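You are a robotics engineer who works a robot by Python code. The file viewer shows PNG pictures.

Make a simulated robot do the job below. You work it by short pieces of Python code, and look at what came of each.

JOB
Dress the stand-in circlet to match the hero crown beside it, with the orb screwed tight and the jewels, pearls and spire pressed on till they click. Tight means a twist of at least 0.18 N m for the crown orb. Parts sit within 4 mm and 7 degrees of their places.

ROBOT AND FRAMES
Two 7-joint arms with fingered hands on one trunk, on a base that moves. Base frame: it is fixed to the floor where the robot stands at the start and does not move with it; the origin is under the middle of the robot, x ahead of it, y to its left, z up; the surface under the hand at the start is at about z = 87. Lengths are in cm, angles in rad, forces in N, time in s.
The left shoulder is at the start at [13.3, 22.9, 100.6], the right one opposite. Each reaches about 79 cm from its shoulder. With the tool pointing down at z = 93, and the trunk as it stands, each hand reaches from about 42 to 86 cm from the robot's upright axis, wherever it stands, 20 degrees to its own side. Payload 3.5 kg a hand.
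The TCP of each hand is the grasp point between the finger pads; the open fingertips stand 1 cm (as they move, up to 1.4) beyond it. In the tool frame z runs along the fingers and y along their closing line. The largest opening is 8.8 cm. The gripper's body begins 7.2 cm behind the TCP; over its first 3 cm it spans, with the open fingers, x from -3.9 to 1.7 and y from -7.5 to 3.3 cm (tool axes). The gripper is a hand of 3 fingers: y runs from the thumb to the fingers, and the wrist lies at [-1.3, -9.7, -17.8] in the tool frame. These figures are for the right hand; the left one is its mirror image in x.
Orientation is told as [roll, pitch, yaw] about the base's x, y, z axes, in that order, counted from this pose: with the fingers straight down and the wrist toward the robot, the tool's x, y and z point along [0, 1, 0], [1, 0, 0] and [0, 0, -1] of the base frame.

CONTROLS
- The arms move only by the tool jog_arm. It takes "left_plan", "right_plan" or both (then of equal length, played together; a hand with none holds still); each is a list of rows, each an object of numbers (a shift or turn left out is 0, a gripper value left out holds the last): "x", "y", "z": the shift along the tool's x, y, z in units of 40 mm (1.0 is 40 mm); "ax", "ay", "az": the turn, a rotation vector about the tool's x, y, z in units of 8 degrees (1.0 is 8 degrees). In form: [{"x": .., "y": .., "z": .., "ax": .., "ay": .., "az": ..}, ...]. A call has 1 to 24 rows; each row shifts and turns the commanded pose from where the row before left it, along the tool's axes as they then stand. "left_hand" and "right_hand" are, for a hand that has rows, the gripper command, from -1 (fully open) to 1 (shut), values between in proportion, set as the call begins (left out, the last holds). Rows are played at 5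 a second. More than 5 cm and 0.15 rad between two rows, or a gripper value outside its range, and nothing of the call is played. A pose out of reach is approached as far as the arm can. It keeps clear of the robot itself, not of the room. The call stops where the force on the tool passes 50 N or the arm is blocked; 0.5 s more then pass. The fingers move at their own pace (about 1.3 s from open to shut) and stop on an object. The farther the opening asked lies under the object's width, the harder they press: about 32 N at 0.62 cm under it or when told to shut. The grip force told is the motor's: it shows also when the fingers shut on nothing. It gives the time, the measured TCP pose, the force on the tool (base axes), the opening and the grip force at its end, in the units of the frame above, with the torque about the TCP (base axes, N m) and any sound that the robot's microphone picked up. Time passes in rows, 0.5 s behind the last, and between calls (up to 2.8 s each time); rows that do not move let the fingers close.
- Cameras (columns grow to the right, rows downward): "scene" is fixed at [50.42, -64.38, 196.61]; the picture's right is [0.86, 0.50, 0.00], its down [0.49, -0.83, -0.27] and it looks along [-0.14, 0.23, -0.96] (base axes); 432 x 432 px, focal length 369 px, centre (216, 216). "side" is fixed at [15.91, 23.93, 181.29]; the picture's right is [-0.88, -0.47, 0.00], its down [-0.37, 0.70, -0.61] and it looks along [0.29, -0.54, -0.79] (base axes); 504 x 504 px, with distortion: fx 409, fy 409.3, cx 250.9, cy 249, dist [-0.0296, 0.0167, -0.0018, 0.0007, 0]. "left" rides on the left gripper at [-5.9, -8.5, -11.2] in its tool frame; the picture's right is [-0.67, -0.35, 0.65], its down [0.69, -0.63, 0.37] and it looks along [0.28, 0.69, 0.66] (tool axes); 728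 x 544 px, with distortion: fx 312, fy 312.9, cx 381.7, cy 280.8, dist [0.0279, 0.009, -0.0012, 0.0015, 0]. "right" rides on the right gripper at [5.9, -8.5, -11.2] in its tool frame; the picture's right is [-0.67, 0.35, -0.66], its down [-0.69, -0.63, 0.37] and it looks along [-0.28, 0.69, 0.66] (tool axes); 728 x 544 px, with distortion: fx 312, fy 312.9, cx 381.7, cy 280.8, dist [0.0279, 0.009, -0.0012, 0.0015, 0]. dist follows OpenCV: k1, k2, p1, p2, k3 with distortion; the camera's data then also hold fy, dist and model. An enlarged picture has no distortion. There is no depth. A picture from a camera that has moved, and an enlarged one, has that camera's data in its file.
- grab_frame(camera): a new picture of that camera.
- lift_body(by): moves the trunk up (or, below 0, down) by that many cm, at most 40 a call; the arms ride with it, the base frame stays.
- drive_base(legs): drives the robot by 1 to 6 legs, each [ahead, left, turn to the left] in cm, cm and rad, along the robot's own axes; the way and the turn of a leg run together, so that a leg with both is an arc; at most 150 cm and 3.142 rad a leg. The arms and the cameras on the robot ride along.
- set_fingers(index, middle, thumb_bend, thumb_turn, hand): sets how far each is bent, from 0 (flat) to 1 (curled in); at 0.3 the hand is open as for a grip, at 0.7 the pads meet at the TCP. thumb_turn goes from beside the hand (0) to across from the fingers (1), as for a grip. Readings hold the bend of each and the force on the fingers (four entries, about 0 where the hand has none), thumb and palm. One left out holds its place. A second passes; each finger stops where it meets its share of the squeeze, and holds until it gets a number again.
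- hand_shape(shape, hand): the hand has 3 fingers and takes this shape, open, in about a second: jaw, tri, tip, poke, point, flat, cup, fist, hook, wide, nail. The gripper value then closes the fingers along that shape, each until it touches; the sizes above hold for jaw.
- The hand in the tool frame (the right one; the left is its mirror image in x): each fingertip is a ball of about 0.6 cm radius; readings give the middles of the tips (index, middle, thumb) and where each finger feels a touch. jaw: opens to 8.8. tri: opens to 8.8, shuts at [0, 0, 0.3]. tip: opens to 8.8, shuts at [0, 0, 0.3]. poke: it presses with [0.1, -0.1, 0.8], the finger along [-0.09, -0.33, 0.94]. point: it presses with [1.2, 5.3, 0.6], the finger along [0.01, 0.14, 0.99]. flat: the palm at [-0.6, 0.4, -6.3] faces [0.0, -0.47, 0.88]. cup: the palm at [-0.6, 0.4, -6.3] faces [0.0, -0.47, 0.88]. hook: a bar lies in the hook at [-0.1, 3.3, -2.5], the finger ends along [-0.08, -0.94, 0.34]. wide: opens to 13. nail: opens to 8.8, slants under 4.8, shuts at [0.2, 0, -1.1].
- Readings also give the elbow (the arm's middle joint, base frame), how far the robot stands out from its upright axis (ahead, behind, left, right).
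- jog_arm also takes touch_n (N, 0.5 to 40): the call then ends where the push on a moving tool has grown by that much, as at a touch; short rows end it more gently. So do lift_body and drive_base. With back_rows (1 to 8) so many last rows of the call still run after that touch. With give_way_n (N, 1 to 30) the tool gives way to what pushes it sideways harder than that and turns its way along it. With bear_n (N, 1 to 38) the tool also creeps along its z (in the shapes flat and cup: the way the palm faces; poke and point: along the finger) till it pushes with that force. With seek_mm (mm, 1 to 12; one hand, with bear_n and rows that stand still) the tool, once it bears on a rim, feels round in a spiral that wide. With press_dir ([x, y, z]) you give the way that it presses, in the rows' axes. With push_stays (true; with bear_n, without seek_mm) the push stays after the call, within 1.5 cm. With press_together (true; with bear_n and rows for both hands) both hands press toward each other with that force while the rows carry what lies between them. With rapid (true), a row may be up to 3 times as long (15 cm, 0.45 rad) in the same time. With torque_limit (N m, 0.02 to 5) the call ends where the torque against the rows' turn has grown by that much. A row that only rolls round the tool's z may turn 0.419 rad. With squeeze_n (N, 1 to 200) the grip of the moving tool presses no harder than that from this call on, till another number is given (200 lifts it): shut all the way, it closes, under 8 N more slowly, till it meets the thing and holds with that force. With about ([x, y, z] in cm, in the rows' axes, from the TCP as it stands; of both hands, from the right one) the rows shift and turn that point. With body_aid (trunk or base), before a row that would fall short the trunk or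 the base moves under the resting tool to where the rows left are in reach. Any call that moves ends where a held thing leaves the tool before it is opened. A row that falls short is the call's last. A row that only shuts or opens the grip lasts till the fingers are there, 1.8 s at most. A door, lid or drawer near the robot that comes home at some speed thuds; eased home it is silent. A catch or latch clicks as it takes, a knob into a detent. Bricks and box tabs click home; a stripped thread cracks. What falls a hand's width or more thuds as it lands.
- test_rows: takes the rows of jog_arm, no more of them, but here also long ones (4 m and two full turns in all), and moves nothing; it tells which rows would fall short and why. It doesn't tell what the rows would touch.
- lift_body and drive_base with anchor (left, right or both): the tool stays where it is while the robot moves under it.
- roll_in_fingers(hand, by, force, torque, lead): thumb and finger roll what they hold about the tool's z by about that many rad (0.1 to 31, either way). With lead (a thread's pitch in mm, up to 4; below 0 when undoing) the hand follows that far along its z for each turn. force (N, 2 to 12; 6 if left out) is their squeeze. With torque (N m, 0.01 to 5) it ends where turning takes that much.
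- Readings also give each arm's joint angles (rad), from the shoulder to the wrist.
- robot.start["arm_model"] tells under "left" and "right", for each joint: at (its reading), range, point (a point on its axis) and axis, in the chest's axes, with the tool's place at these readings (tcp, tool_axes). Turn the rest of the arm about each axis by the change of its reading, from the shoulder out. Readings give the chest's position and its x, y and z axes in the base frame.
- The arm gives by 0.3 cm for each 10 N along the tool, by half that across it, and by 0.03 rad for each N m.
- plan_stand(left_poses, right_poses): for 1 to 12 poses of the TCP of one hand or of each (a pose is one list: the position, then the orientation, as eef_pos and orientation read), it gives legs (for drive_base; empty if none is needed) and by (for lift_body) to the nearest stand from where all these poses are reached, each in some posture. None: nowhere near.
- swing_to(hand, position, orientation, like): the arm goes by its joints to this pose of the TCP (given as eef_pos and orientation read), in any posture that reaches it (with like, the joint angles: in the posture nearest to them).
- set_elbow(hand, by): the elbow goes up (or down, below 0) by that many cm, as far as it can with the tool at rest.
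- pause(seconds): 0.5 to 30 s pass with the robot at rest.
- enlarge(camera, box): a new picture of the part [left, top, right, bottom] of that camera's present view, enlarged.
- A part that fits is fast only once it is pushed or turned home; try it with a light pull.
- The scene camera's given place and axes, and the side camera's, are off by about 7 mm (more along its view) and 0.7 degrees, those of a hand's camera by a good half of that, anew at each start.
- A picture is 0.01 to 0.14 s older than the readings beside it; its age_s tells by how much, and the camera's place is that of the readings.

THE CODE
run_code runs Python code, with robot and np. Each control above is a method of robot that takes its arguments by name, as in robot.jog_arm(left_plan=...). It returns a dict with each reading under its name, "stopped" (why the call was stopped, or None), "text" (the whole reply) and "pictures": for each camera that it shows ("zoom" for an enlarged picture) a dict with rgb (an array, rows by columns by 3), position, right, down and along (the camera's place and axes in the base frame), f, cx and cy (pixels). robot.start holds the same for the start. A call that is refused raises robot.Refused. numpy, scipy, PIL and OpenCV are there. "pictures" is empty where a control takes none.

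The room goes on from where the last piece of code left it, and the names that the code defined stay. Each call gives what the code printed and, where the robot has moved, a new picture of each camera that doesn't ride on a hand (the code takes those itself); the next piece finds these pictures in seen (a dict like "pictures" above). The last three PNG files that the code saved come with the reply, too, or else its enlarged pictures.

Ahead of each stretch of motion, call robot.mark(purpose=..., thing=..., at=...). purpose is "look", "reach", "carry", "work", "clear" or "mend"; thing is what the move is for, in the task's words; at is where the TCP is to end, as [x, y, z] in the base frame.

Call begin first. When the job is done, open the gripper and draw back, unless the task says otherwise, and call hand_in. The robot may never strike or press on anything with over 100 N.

Request:
begin()

```text
The code runs in /workdir/runs/start0.
t: 0.0
left_eef_pos: [46.34, -6.3, 122.06]
left_orientation: [0.001, -0.001, -0.001]
left_ft_force: [-0.4, 0.7, 0.5]
left_wrist_torque: [0.0, -0.01, 0.01]
left_opening: 8.75
left_gripper_force: 0.1
left_shape: jaw
left_bend: [0.3, 0.3, 0.3, 0.97]
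left_finger forces: [0.0, 0.1, 0.0, 0.0, 0.0, 0.0]
left_fingertips: [[-0.54, 4.88, 0.15], [0.95, 5.01, 0.38], [0.0, -4.97, 0.09]]
left_joint angles: [2.957, 0.572, -1.482, 1.073, 2.677, -2.21, 1.918]
left_elbow: [28.9, 19.42, 126.3]
right_eef_pos: [37.49, -41.87, 112.39]
right_orientation: [0.001, 0.001, -0.001]
right_ft_force: [-0.5, 0.3, -0.9]
right_wrist_torque: [-0.02, 0.0, 0.01]
right_opening: 8.74
right_gripper_force: 0.1
right_shape: jaw
right_bend: [0.3, 0.3, 0.3, 0.97]
right_finger forces: [0.1, 0.1, 0.1, 0.0, 0.1, 0.1]
right_fingertips: [[0.49, 4.88, 0.25], [-0.9, 4.95, 0.3], [-0.05, -5.06, 0.05]]
right_joint angles: [-0.267, 1.803, 1.719, 1.787, 2.833, -2.546, 1.503]
right_elbow: [14.45, -52.38, 106.76]
trunk travel left (down, up): [-8.0, 37.5]
robot x, y, heading: [-0.2, 0.16, 0.001]
stands out: [52.7, 24.4, 28.4, 59.2]
chest position: [8.27, -0.13, 98.4]
chest axes: [[0.932, 0.0007, -0.3624], [0.0, 1.0, 0.0018], [0.3624, -0.0017, 0.932]]
at 0 s; pictures: scene, side
```

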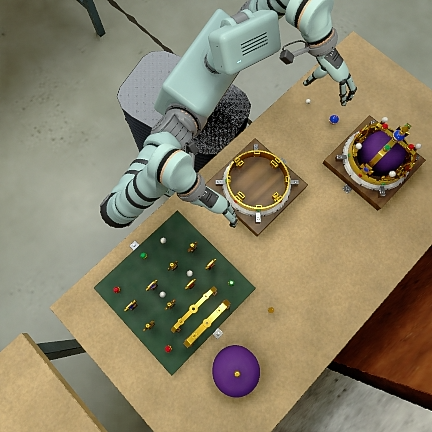

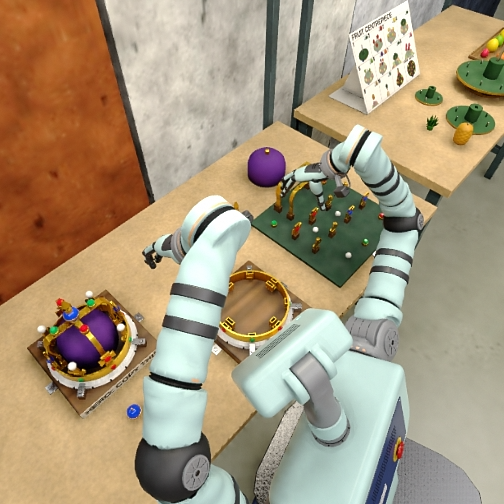

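```python
from PIL import Image
import os
print(os.getcwd())
print(robot.start.keys())
def sv(p,name,scale=1):
    im=Image.fromarray(np.asarray(p['rgb']).astype(np.uint8))
    if scale!=1: im=im.resize((int(im.width*scale),int(im.height*scale)),Image.LANCZOS)
    im.save(name)
    return im
z1=robot.enlarge(camera='scene',box=[315,105,435,225])
print(z1['text'])
print({k:v for k,v in z1['pictures']['zoom'].items() if k!='rgb'}, z1['pictures']['zoom']['rgb'].shape)
z2=robot.enlarge(camera='scene',box=[85,205,265,385])
z3=robot.enlarge(camera='scene',box=[200,130,315,245])
print(robot.start['arm_model'])
```

```text
/workdir/runs/start0
dict_keys(['stopped', 'text', 't', 'left_eef_pos', 'left_orientation', 'left_ft_force', 'left_wrist_torque', 'left_opening', 'left_gripper_force', 'left_shape', 'left_bend', 'left_finger forces', 'left_fingertips', 'left_joint angles', 'left_elbow', 'right_eef_pos', 'right_orientation', 'right_ft_force', 'right_wrist_torque', 'right_opening', 'right_gripper_force', 'right_shape', 'right_bend', 'right_finger forces', 'right_fingertips', 'right_joint angles', 'right_elbow', 'trunk travel left (down, up)', 'robot x, y, heading', 'stands out', 'chest position', 'chest axes', 'pictures', 'arm_model'])
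Traceback (most recent call last):
  File "code1", line 11, in <module>
    z1=robot.enlarge(camera='scene',box=[315,105,435,225])
Refused: 435 is not a number from 0 to 432
at 0 s; pictures: none, as the robot has not moved
```

```python
z1=robot.enlarge(camera='scene',box=[315,105,432,222])
print(z1['text'])
print({k:v for k,v in z1['pictures']['zoom'].items() if k!='rgb'}, z1['pictures']['zoom']['rgb'].shape)
z2=robot.enlarge(camera='scene',box=[85,205,265,385])
z3=robot.enlarge(camera='scene',box=[200,130,315,245])
print(robot.start['arm_model'])
```

```text
3.69 times; it has an f, cx and cy of its own
{'position': array([ 50.42, -64.38, 196.61]), 'right': array([0.8638, 0.5038, 0.    ]), 'down': array([ 0.4853, -0.8323, -0.268 ]), 'along': array([-0.135 ,  0.2315, -0.9634]), 'f': 1361.0, 'cx': -365.5, 'cy': 409.8, 'age_s': 0.018} (432, 432, 3)
{'left': {'at': [2.95659, 0.57247, -1.48109, 1.07285, 2.67681, -2.20906, 1.91777], 'range': [[-1.15192, 2.96706], [-0.40143, 2.56563], [-2.56563, 2.56563], [0.03491, 2.51327], [-2.86234, 2.86234], [-2.86234, 2.86234], [-3.00197, 3.00197]], 'point': [[3.62, 17.48, -0.01], [3.98, 23.06, 3.76], [5.55, 22.87, 12.65], [9.1, 19.54, 33.36], [10.03, 12.74, 40.07], [10.97, -4.52, 48.96], [15.66, -4.53, 46.08]], 'axis': [[0.0004, -0.9558, -0.2939], [-0.9836, -0.0534, 0.1723], [-0.1737, 0.0212, -0.9846], [0.984, -0.0363, -0.1743], [-0.0483, 0.8879, -0.4575], [-0.8524, 0.2941, -0.4324], [-0.8518, 0.0022, 0.5239]], 'slides': [False, False, False, False, False, False, False], 'tcp': [26.48, -5.84, 35.94], 'tool_axes': [[0.0009, 1.0, -0.0026], [0.931, 0.0001, 0.365], [0.365, -0.0028, -0.931]]}, 'right': {'at': [-0.26616, 1.80223, 1.71845, 1.78687, 2.83249, -2.54696, 1.50325], 'range': [[-1.15192, 2.96706], [-0.40143, 2.56563], [-2.56563,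 2.56563], [0.03491, 2.51327], [-2.86234, 2.86234], [-2.86234, 2.86234], [-3.00197, 3.00197]], 'point': [[3.6, -17.12, 0.05], [3.07, -23.84, 0.13], [2.9, -32.62, 2.24], [2.81, -52.45, 9.94], [3.89, -51.1, 19.38], [6.14, -42.69, 36.76], [10.82, -42.7, 33.88]], 'axis': [[-0.0017, -0.9548, 0.2972], [-0.9656, 0.0788, 0.2477], [-0.0195, -0.9722, 0.2332], [-0.9933, 0.0455, 0.1066], [0.1158, 0.4326, 0.8941], [0.8787, -0.0584, 0.4739], [0.8517, -0.0024, -0.524]], 'slides': [False, False, False, False, False, False, False], 'tcp': [21.65, -41.47, 23.73], 'tool_axes': [[0.0013, 1.0, -0.0025], [0.9311, -0.0003, 0.3648], [0.3648, -0.0028, -0.9311]]}}
at 0 s; pictures: 002_zoom.png, 003_zoom.png, 004_zoom.png
```

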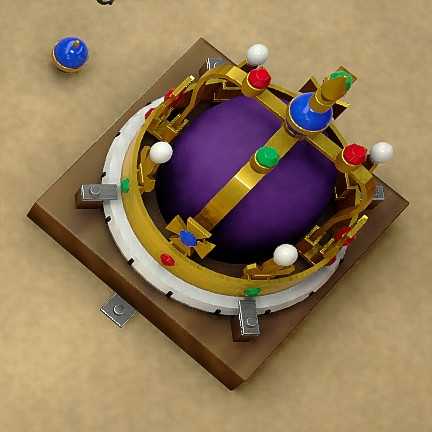

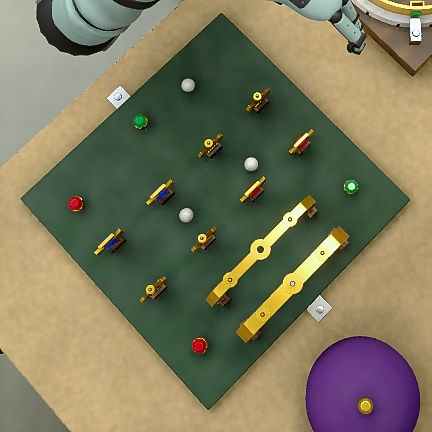

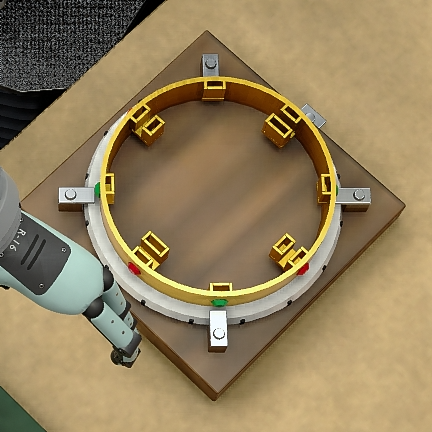

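```python
def zoom(cam,box,name=None,scale=2):
    z=robot.enlarge(camera=cam,box=box)['pictures']['zoom']
    if name: sv(z,name,scale)
    return z
S0=robot.start['pictures']
zs_hero=zoom('side',[25,280,145,400],'a.png')
zs_mat=zoom('side',[255,165,385,295],'b.png')
zs_circ=zoom('side',[205,250,315,360],'c.png')
for k,p in S0.items(): print(k,{a:b for a,b in p.items() if a!='rgb'})
```

```text
scene {'position': array([ 50.42, -64.38, 196.61]), 'right': array([0.8638, 0.5038, 0.    ]), 'down': array([ 0.4853, -0.8323, -0.268 ]), 'along': array([-0.135 ,  0.2315, -0.9634]), 'f': 368.6, 'cx': 216.0, 'cy': 216.0, 'age_s': 0.018}
right {'position': array([ 28.84, -36.06, 123.57]), 'right': array([ 0.3514, -0.6695,  0.6544]), 'down': array([-0.6295, -0.6863, -0.3642]), 'along': array([ 0.6931, -0.284 , -0.6626]), 'f': 312.0, 'cx': 381.7, 'cy': 280.8, 'fy': 312.9, 'dist': array([ 0.0279,  0.009 , -0.0012,  0.0015,  0.    ]), 'model': 'radial', 'age_s': 0.019}
left {'position': array([ 37.88, -12.2 , 133.33]), 'right': array([-0.3493, -0.6694, -0.6557]), 'down': array([-0.6299,  0.6858, -0.3646]), 'along': array([ 0.6938,  0.2856, -0.6612]), 'f': 312.0, 'cx': 381.7, 'cy': 280.8, 'fy': 312.9, 'dist': array([ 0.0279,  0.009 , -0.0012,  0.0015,  0.    ]), 'model': 'radial', 'age_s': 0.029}
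side {'position': array([ 15.91,  23.93, 181.29]), 'right': array([-0.8819, -0.4715,  0.    ]), 'down': array([-0.3724,  0.6966, -0.6132]), 'along': array([ 0.2891, -0.5408, -0.7899]), 'f': 409.0, 'cx': 250.9, 'cy': 249.0, 'fy': 409.3, 'dist': array([-0.0296,  0.0167, -0.0018,  0.0007,  0.    ]), 'model': 'radial', 'age_s': 0.048}
at 0 s; pictures: a.png, b.png, c.png
```

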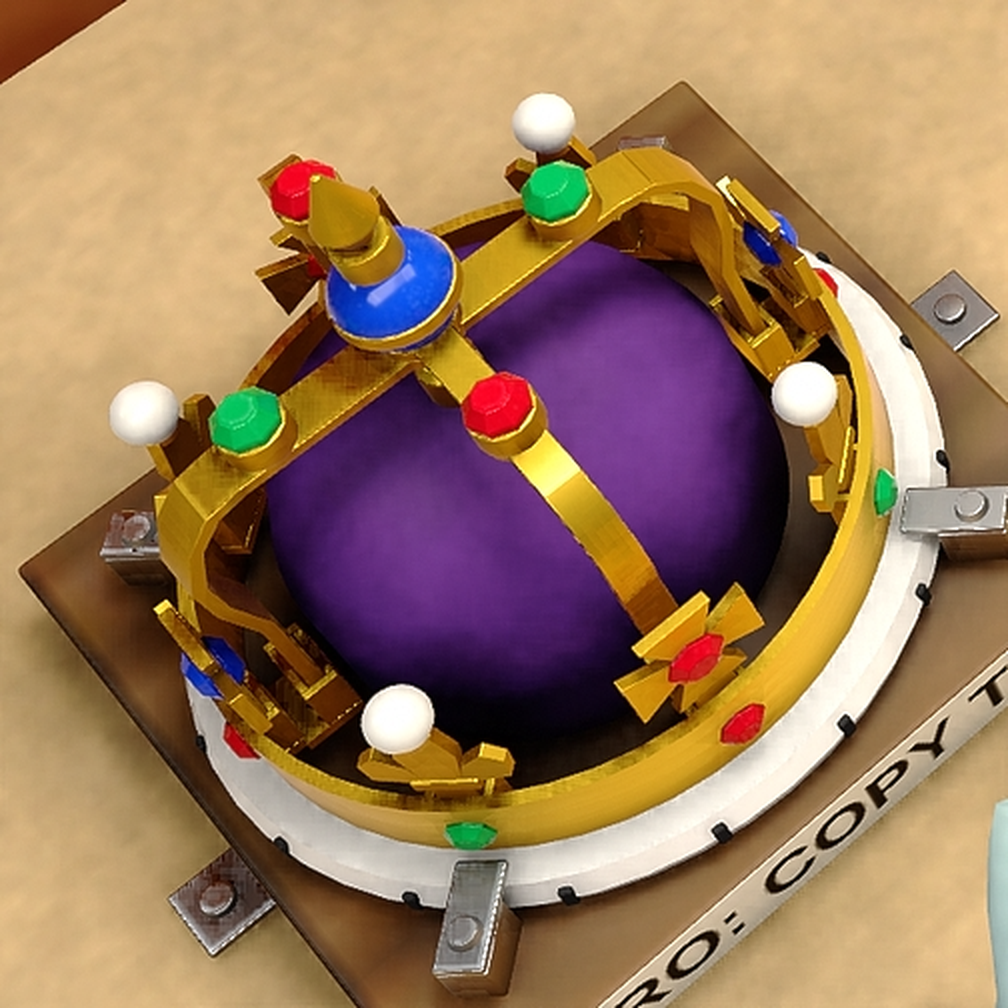

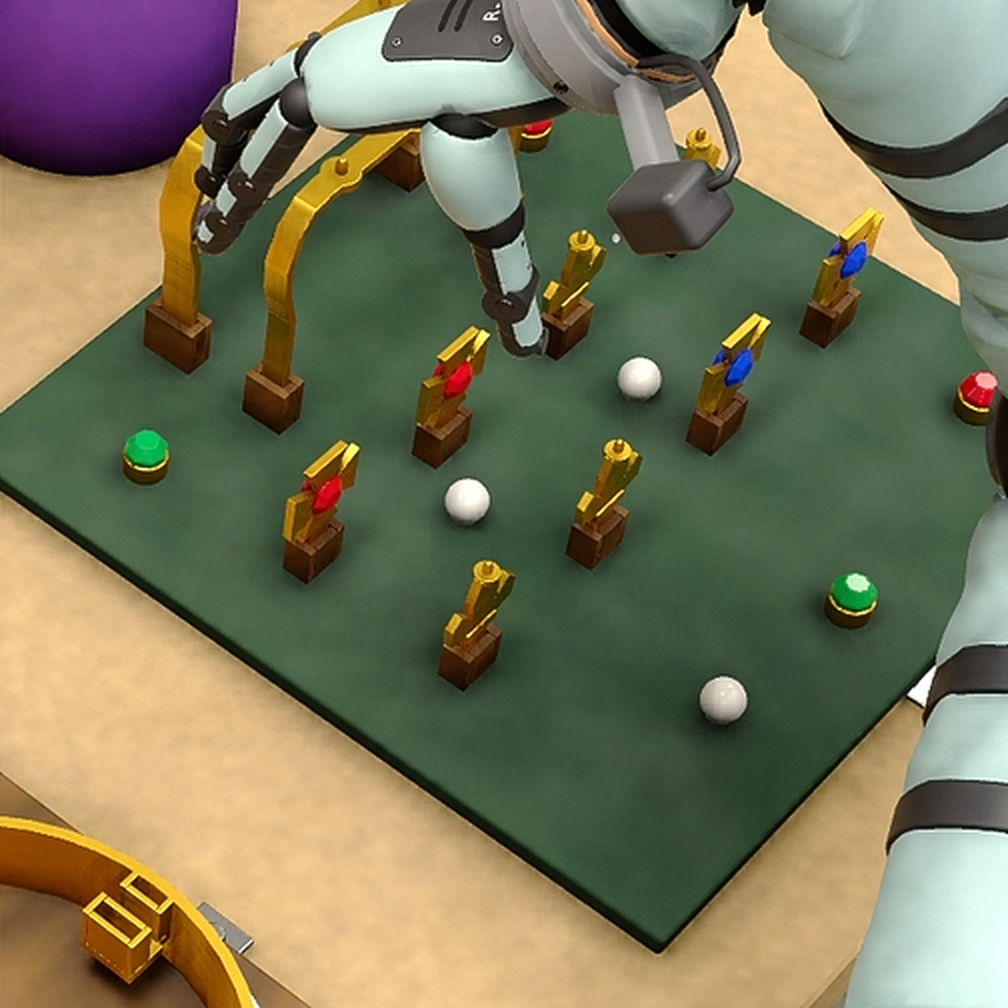

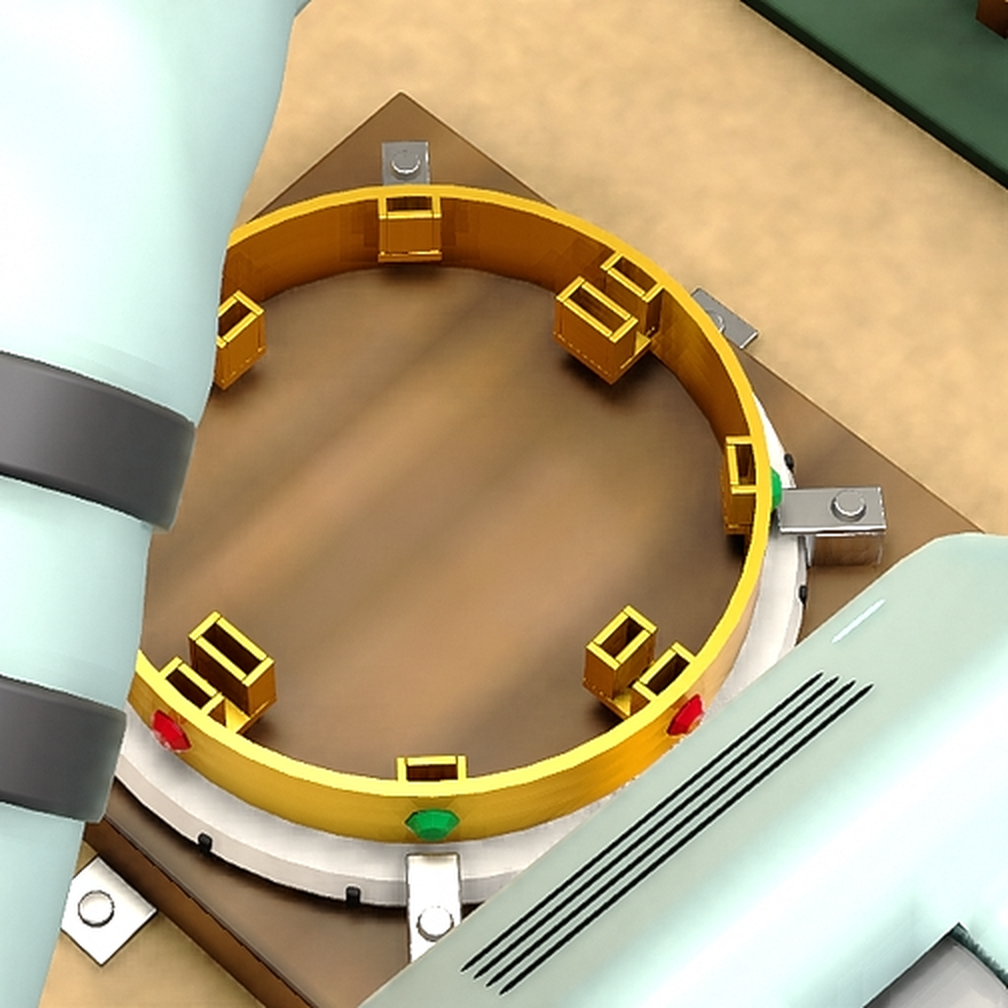

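```python
sv(S0['left'],'a.png',1.5); sv(S0['right'],'b.png',1.5)
z=zoom('scene',[200,285,300,405]); sv(z,'c.png',2)
```

```text
at 0 s; pictures: a.png, b.png, c.png
```

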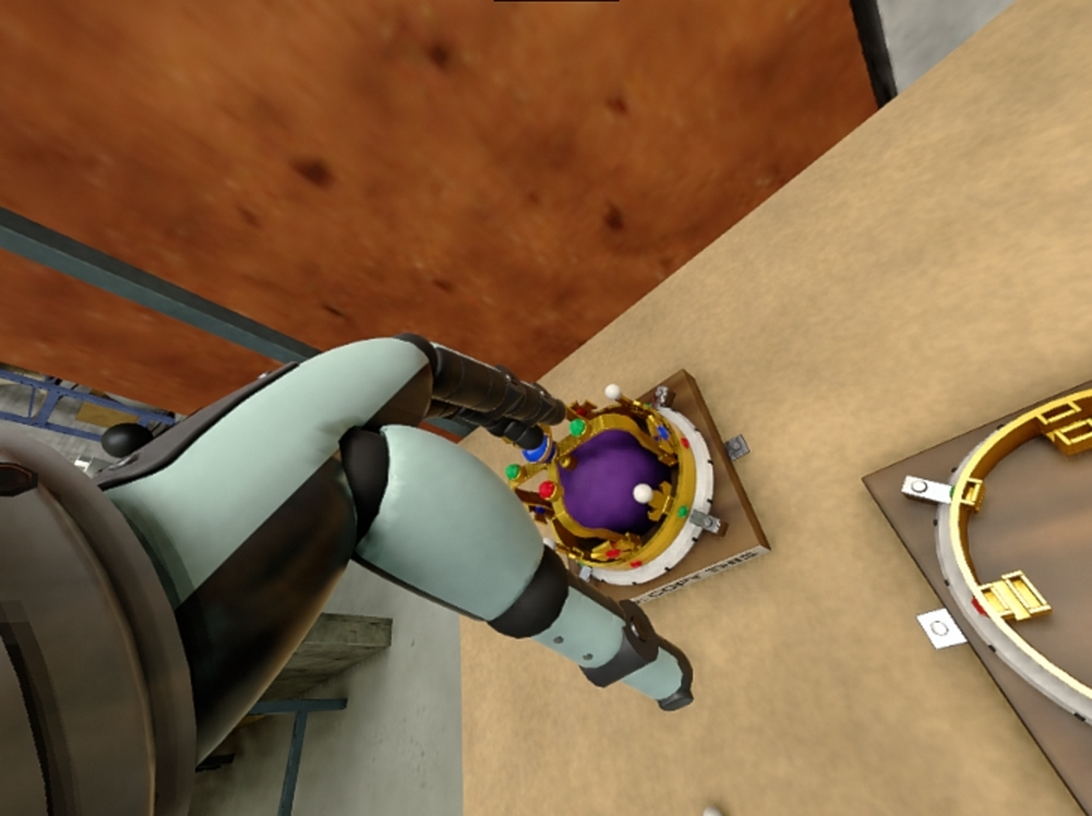

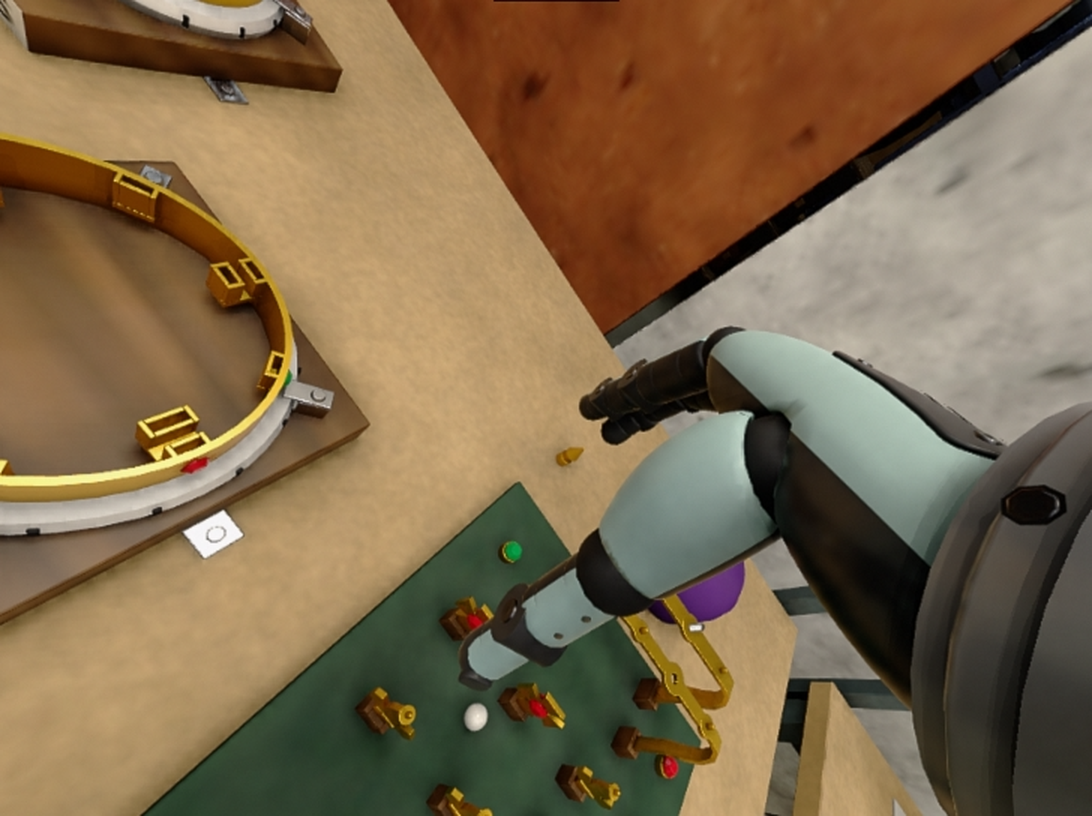

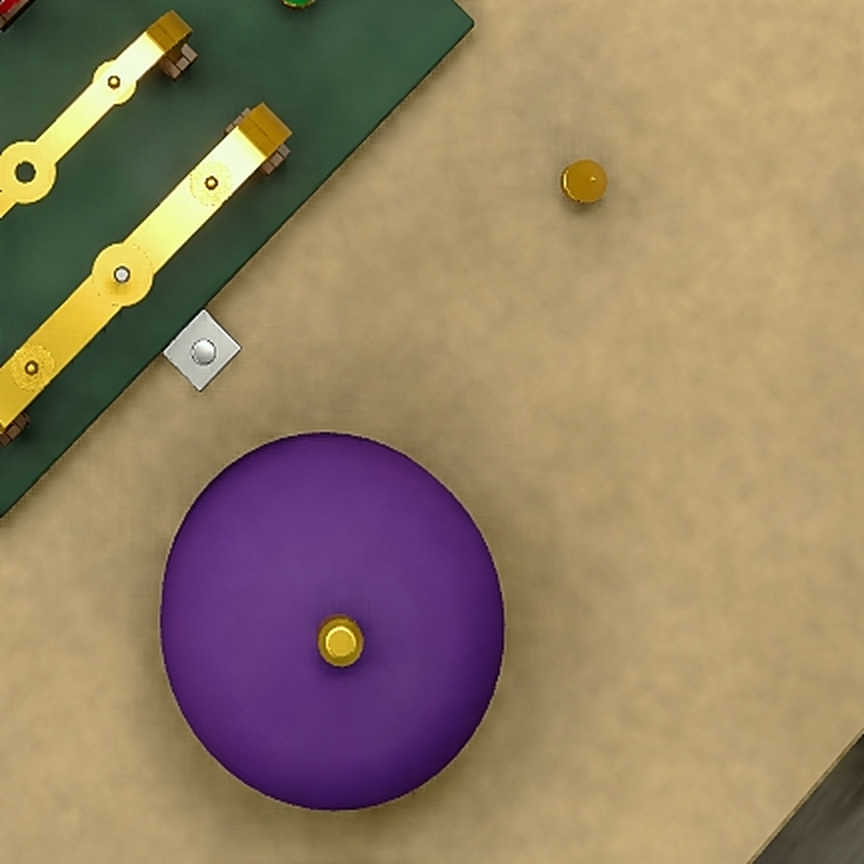

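```python
import cv2, pickle
from scipy.spatial.transform import Rotation as Rot
from scipy.optimize import least_squares
np.set_printoptions(precision=3,suppress=True,linewidth=160)
def camR(p): return np.stack([p['right'],p['down'],p['along']],1)
def orth(R):
    u,s,v=np.linalg.svd(R); return u@v
def mosaic(cam,box,step,base=None):
    # undistorted 6x mosaic, pasted through each tile's own f,cx,cy
    l,t,r,b=box
    tiles=[]
    xs=list(range(l,r-step,step-4))+[r-step]; ys=list(range(t,b-step,step-4))+[b-step]
    for y in ys:
        for x in xs:
            tiles.append(robot.enlarge(camera=cam,box=[x,y,x+step,y+step])['pictures']['zoom'])
    return tiles
t=mosaic('side',[0,168,168,336],84)
for z in t: print(z['f'],z['cx'],z['cy'],z['rgb'].shape,z['along'])
z=zoom('right',[0,0,120,120]);print({a:b for a,b in z.items() if a!='rgb'},z['rgb'].shape)
z=zoom('right',[300,200,420,290]);print({a:b for a,b in z.items() if a!='rgb'},z['rgb'].shape)
sv(z,'a.png')
```

```text
2406.3 1491.1 481.6 (504, 504, 3) [ 0.289 -0.541 -0.79 ]
2429.6 1021.1 483.9 (504, 504, 3) [ 0.289 -0.541 -0.79 ]
2429.6 997.1 483.9 (504, 504, 3) [ 0.289 -0.541 -0.79 ]
2394.8 1486.4 8.1 (504, 504, 3) [ 0.289 -0.541 -0.79 ]
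2422.5 1019.6 7.0 (504, 504, 3) [ 0.289 -0.541 -0.79 ]
2422.5 995.7 7.0 (504, 504, 3) [ 0.289 -0.541 -0.79 ]
2394.8 1486.4 -15.5 (504, 504, 3) [ 0.289 -0.541 -0.79 ]
2422.5 1019.6 -16.9 (504, 504, 3) [ 0.289 -0.541 -0.79 ]
2422.5 995.7 -16.9 (504, 504, 3) [ 0.289 -0.541 -0.79 ]
{'position': array([ 28.84, -36.06, 123.57]), 'right': array([ 0.351, -0.669,  0.654]), 'down': array([-0.629, -0.686, -0.364]), 'along': array([ 0.693, -0.284, -0.663]), 'f': 1474.3, 'cx': 1722.4, 'cy': 1252.8, 'age_s': 0.019} (543, 728, 3)
{'position': array([ 28.84, -36.06, 123.57]), 'right': array([ 0.351, -0.669,  0.654]), 'down': array([-0.629, -0.686, -0.364]), 'along': array([ 0.693, -0.284, -0.663]), 'f': 1891.6, 'cx': 495.2, 'cy': 487.0, 'age_s': 0.019} (543, 728, 3)
at 0 s; pictures: a.png
```

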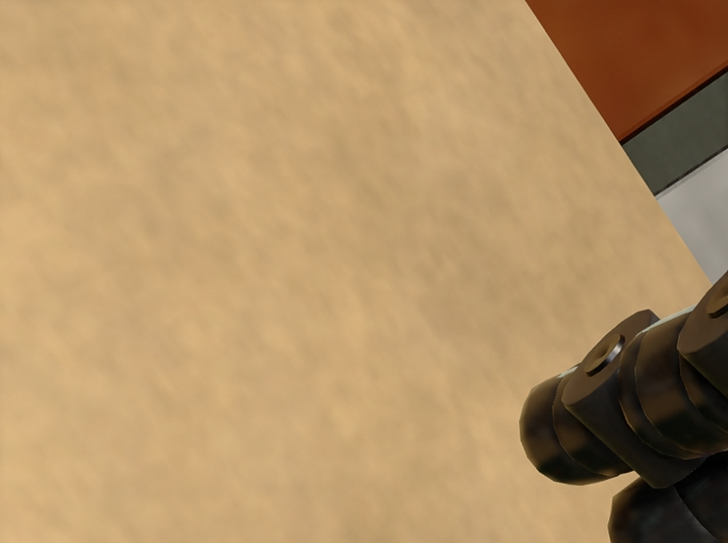

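```python
SZ={'scene':(432,432),'side':(504,504),'left':(728,544),'right':(728,544)}
def tiles_of(cam,box,zoomf=6):
    W,H=SZ[cam]; sw=int(W/zoomf); sh=int(round(sw*H/W))
    l,t,r,b=[int(round(v)) for v in box]
    l=max(l,0);t=max(t,0);r=min(r,W);b=min(b,H)
    def seq(a,c,s,M):
        if c-a<=s: return [int(min(max((a+c-s)//2,0),M-s))]
        n=int(np.ceil((c-a-s)/(s*0.88)))+1
        return [int(round(v)) for v in np.linspace(a,c-s,n)]
    return [robot.enlarge(camera=cam,box=[x,y,x+sw,y+sh])['pictures']['zoom'] for y in seq(t,b,sh,H) for x in seq(l,r,sw,W)]
def stitch(tiles,f=None):
    if f is None: f=float(np.median([z['f'] for z in tiles]))
    x0=min(-z['cx']/z['f'] for z in tiles); x1=max((z['rgb'].shape[1]-1-z['cx'])/z['f'] for z in tiles)
    y0=min(-z['cy']/z['f'] for z in tiles); y1=max((z['rgb'].shape[0]-1-z['cy'])/z['f'] for z in tiles)
    cx=-x0*f; cy=-y0*f; W=int((x1-x0)*f); H=int((y1-y0)*f)
    acc=np.zeros((H,W,3),np.float32); ws=np.zeros((H,W),np.float32)
    for z in tiles:
        s=f/z['f']; M=np.array([[s,0,cx-s*z['cx']],[0,s,cy-s*z['cy']]])
        h,w=z['rgb'].shape[:2]
        wy=np.minimum(np.arange(h),np.arange(h)[::-1])[:,None]; wx=np.minimum(np.arange(w),np.arange(w)[::-1])[None]
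        wt=(np.minimum(wy,wx).astype(np.float32)+0.01)**2
        a=cv2.warpAffine(z['rgb'].astype(np.float32),M,(W,H),flags=cv2.INTER_LINEAR,borderMode=cv2.BORDER_REPLICATE); m=cv2.warpAffine(wt,M,(W,H),flags=cv2.INTER_LINEAR)
        acc+=a*m[...,None]; ws+=m
    out={k:tiles[0][k] for k in ('position','right','down','along')}
    out.update(rgb=(acc/np.maximum(ws,1e-6)[...,None]).clip(0,255).astype(np.uint8),f=f,cx=cx,cy=cy)
    return out
def mos(cam,box,zoomf=6):
    m=stitch(tiles_of(cam,box,zoomf)); m['cam']=cam; return m
M0={}
M0['scene']=mos('scene',[50,60,432,432])
M0['side']=mos('side',[0,120,440,460])
M0['right']=mos('right',[0,0,560,544],4)
M0['left']=mos('left',[300,200,728,544],4)
for k,m in M0.items(): print(k,m['rgb'].shape,m['f'],m['cx'],m['cy'])
def crop(m,box,s=1.0):
    l,t,r,b=[int(v) for v in box]
    o=dict(m); f=m['f']*s
    o['f']=f; o['cx']=(m['cx']-l)*s; o['cy']=(m['cy']-t)*s
    Mx=np.array([[s,0,-l*s],[0,s,-t*s]],float)
    o['rgb']=cv2.warpAffine(m['rgb'],Mx,(int((r-l)*s),int((b-t)*s)),flags=cv2.INTER_CUBIC)
    return o
sv(M0['scene'],'a.png',0.5); sv(M0['side'],'b.png',0.5); sv(M0['right'],'c.png',0.5)
```

```text
scene (2231, 2291, 3) 2211.6 996.0 936.0
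side (2044, 2645, 3) 2424.9 1511.3998110117175 772.8945954948579
right (2145, 2189, 3) 1261.85 1474.1795730266265 1099.1532987074777
left (1366, 1682, 3) 1257.3 328.8431276969793 323.7190826274572
at 0 s; pictures: a.png, b.png, c.png
```

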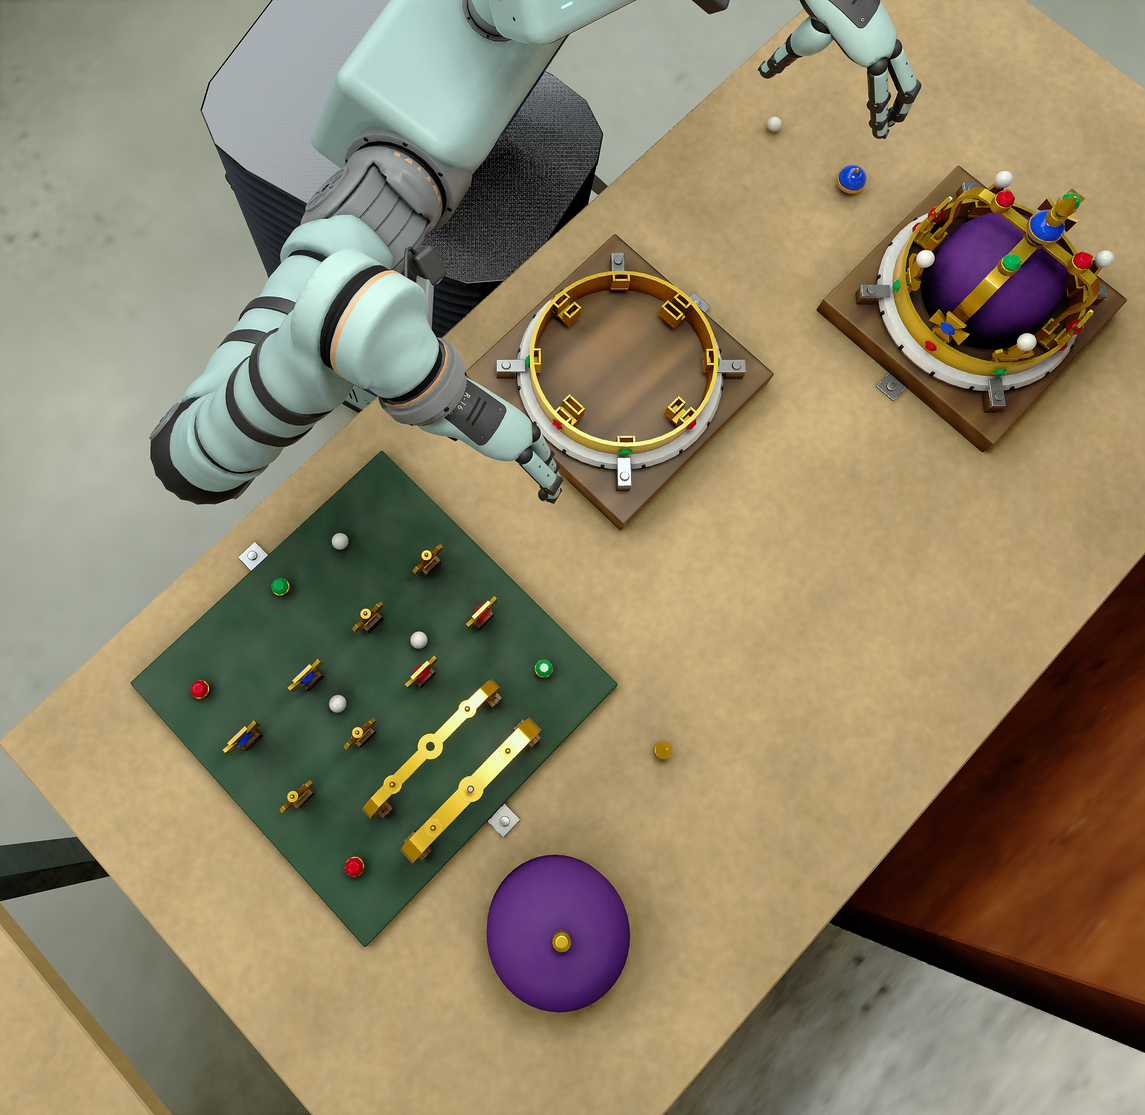

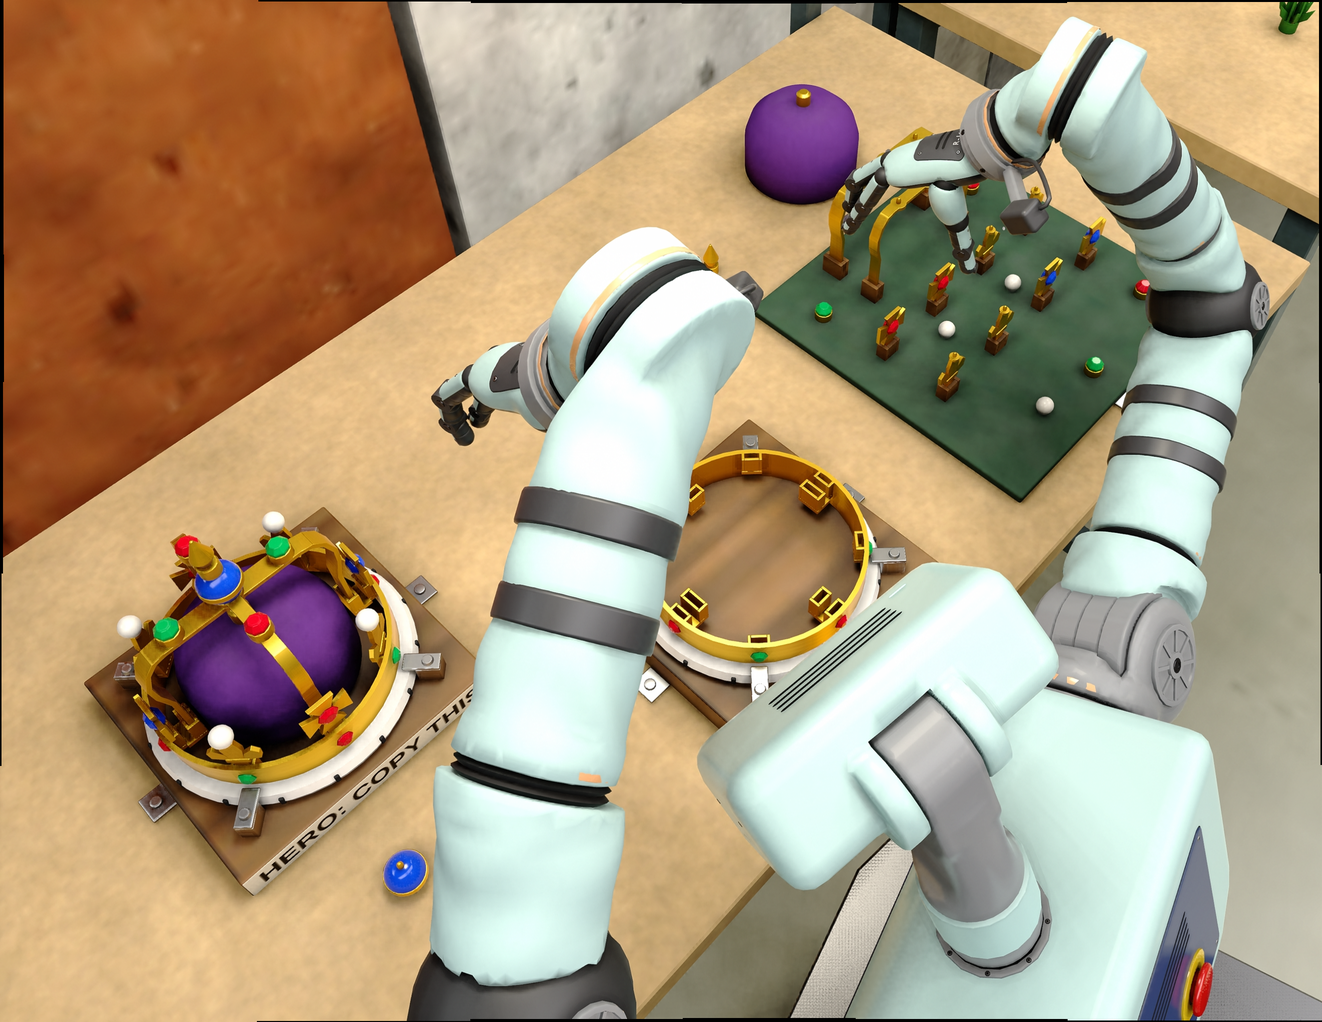

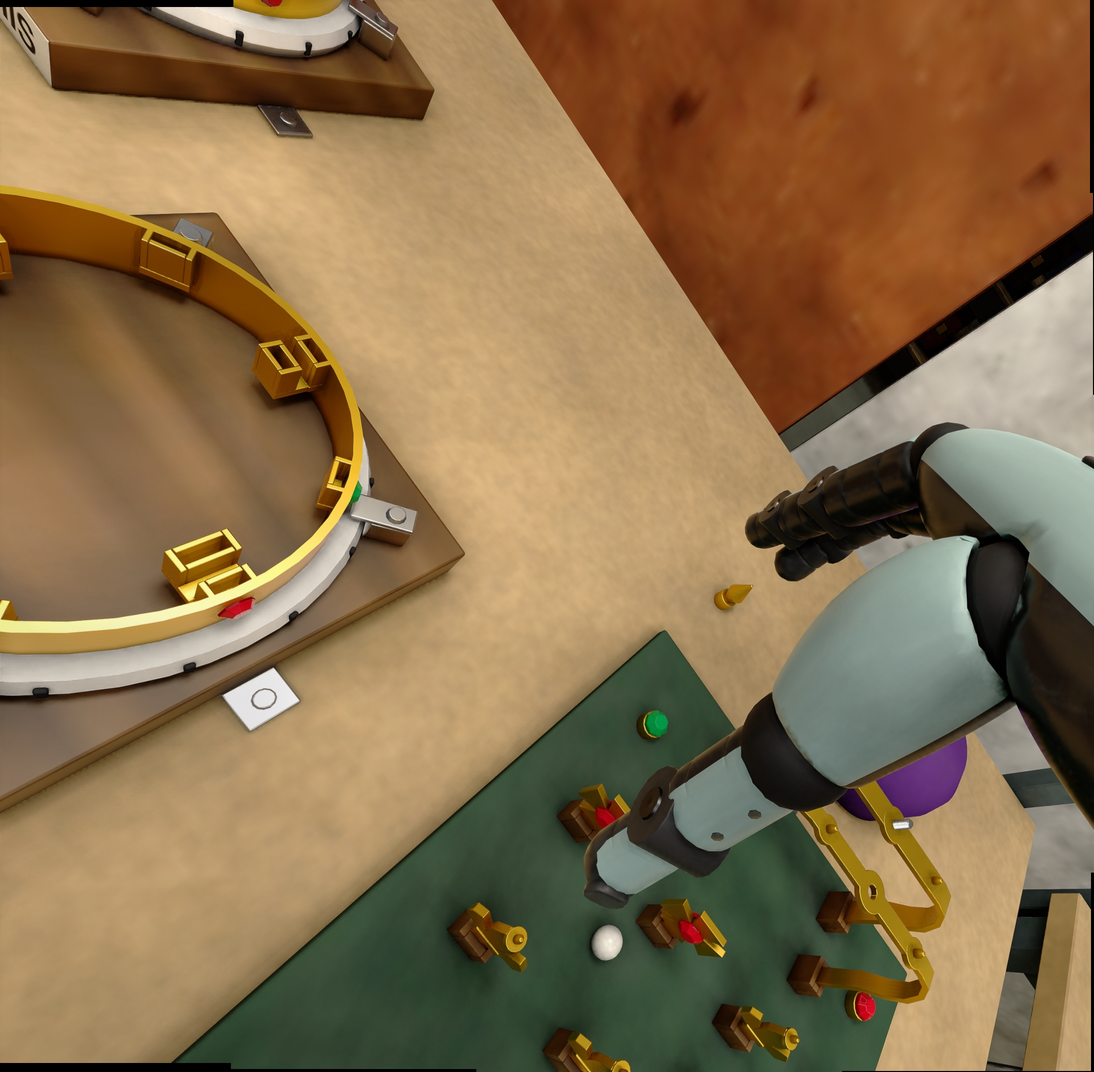

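```python
from PIL import ImageDraw
def ray(p,uv):
    d=np.array([(uv[0]-p['cx'])/p['f'],(uv[1]-p['cy'])/p['f'],1.0])
    d=orth(camR(p))@d; return d/np.linalg.norm(d)
def proj(p,X):
    X=np.asarray(X,float); q=(X-p['position'])@orth(camR(p))
    return np.stack([q[...,0]/q[...,2]*p['f']+p['cx'],q[...,1]/q[...,2]*p['f']+p['cy']],-1)
def onz(p,uv,z):
    d=ray(p,uv); return p['position']+d*(z-p['position'][2])/d[2]
def tri(obs):
    A=np.zeros((3,3));b=np.zeros(3)
    for p,uv in obs:
        d=ray(p,uv);P=np.eye(3)-np.outer(d,d);A+=P;b+=P@p['position']
    X=np.linalg.solve(A,b)
    res=[np.linalg.norm(np.cross(X-p['position'],ray(p,uv))) for p,uv in obs]
    return X,np.array(res)
def show(p,name,pts=None,lines=None,grid=0,r=3):
    im=Image.fromarray(p['rgb']); d=ImageDraw.Draw(im)
    if grid:
        for x in range(0,im.width,grid):
            d.line([(x,0),(x,8)],fill=(0,255,255)); d.text((x+2,8),str(x),fill=(0,255,255))
        for y in range(0,im.height,grid):
            d.line([(0,y),(8,y)],fill=(0,255,255)); d.text((10,y-4),str(y),fill=(0,255,255))
    if pts is not None:
        it=pts.items() if isinstance(pts,dict) else [('',q) for q in pts]
        for k,X in it:
            u,v=proj(p,X) if len(X)==3 else X
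            d.line([(u-r,v),(u+r,v)],fill=(255,0,255)); d.line([(u,v-r),(u,v+r)],fill=(255,0,255))
            if k: d.text((u+4,v+2),str(k),fill=(0,255,255))
    if lines is not None:
        for L in lines:
            uv=proj(p,np.array(L)); d.line([tuple(q) for q in uv],fill=(0,255,255))
    im.save(name)
V={}
V['sc_c']=crop(M0['scene'],[940,450,1570,1080],1.7); show(V['sc_c'],'a.png')
V['si_c']=crop(M0['side'],[1260,820,1880,1440],1.7); show(V['si_c'],'b.png')
V['r_c']=crop(M0['right'],[0,380,1000,1480],1.0); show(V['r_c'],'c.png')
```

```text
at 0 s; pictures: a.png, b.png, c.png
```

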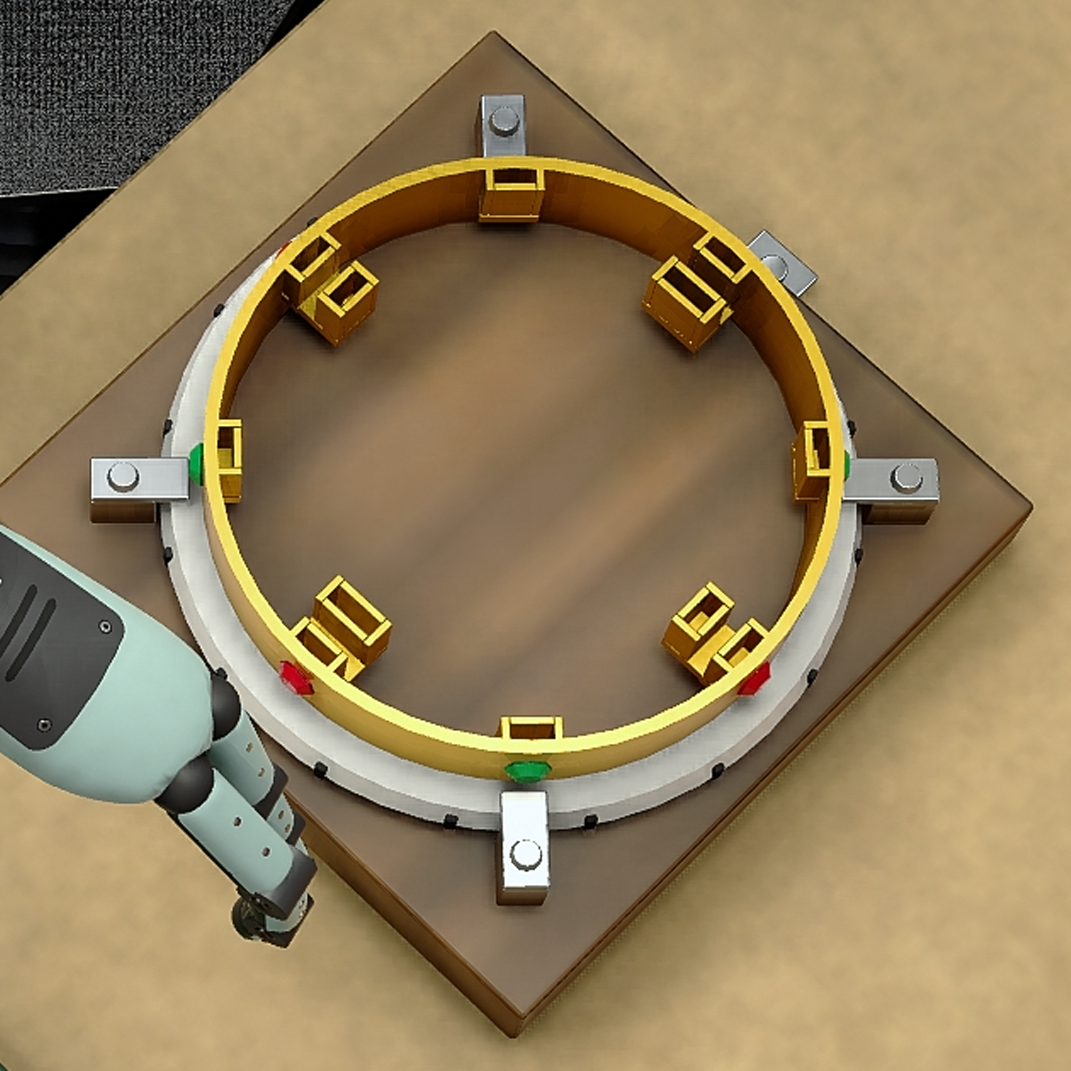

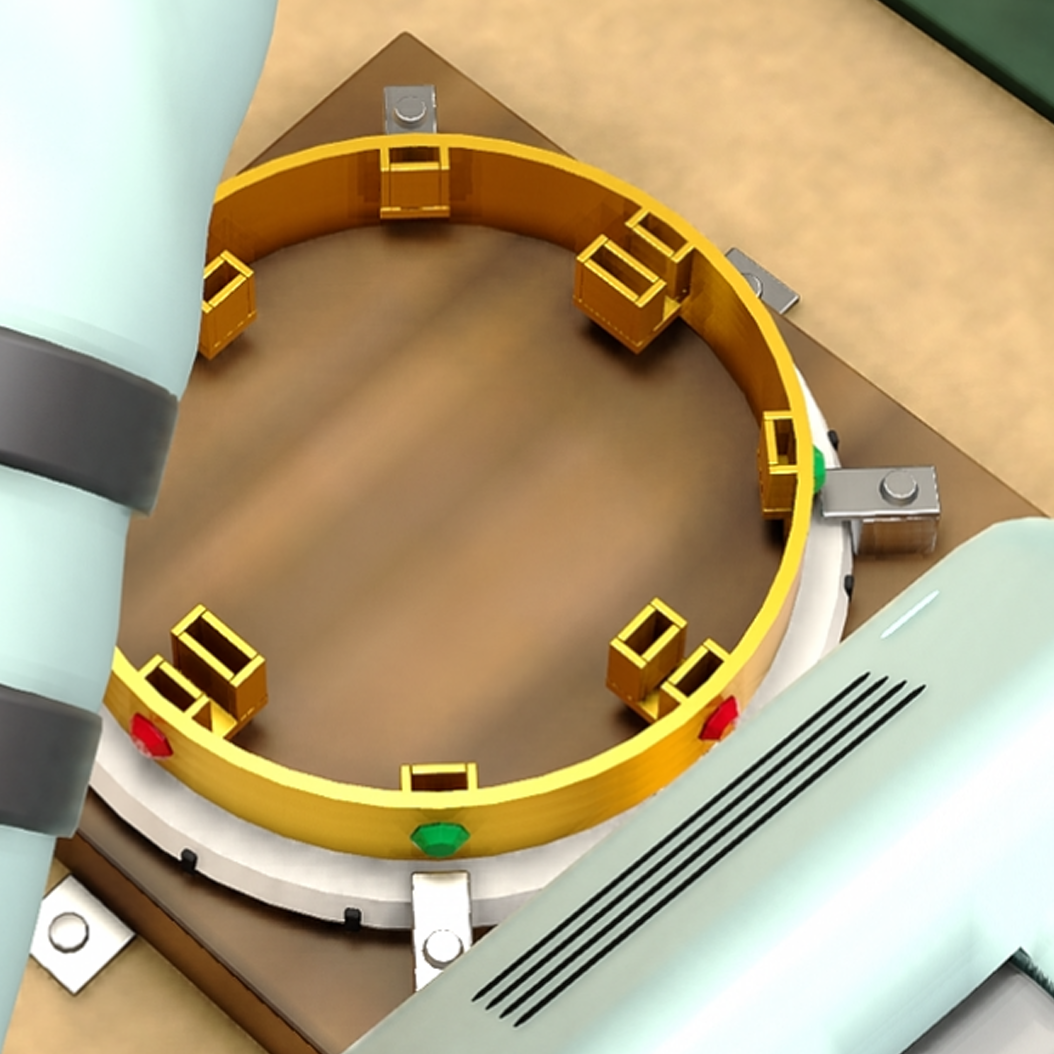

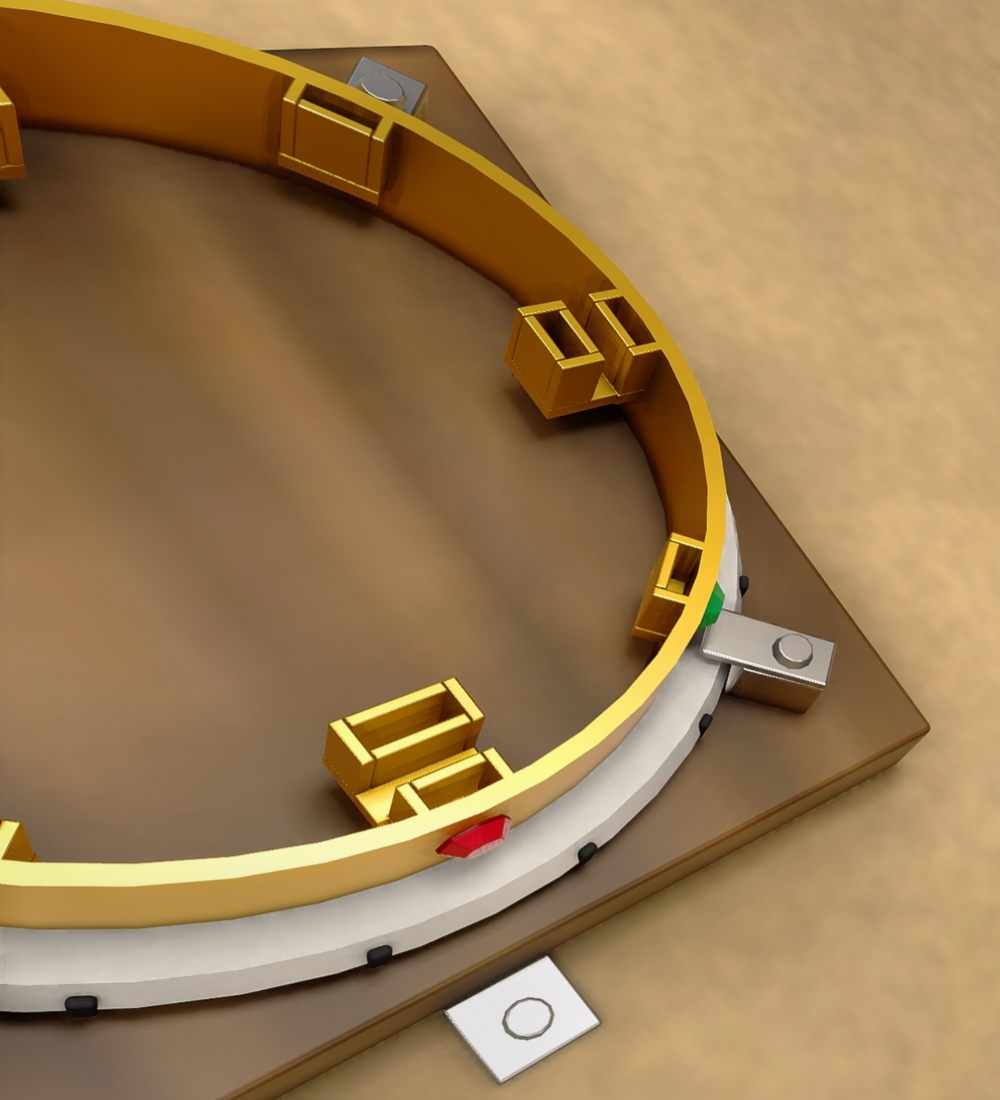

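```python
V['sc_m']=crop(M0['scene'],[240,880,1400,1920],1.1); show(V['sc_m'],'a.png')
V['si_m']=crop(M0['side'],[1380,140,2380,1020],1.3); show(V['si_m'],'b.png')
V['r_m']=crop(M0['right'],[860,1140,1960,2145],1.1); show(V['r_m'],'c.png')
```

```text
at 0 s; pictures: a.png, b.png, c.png
```

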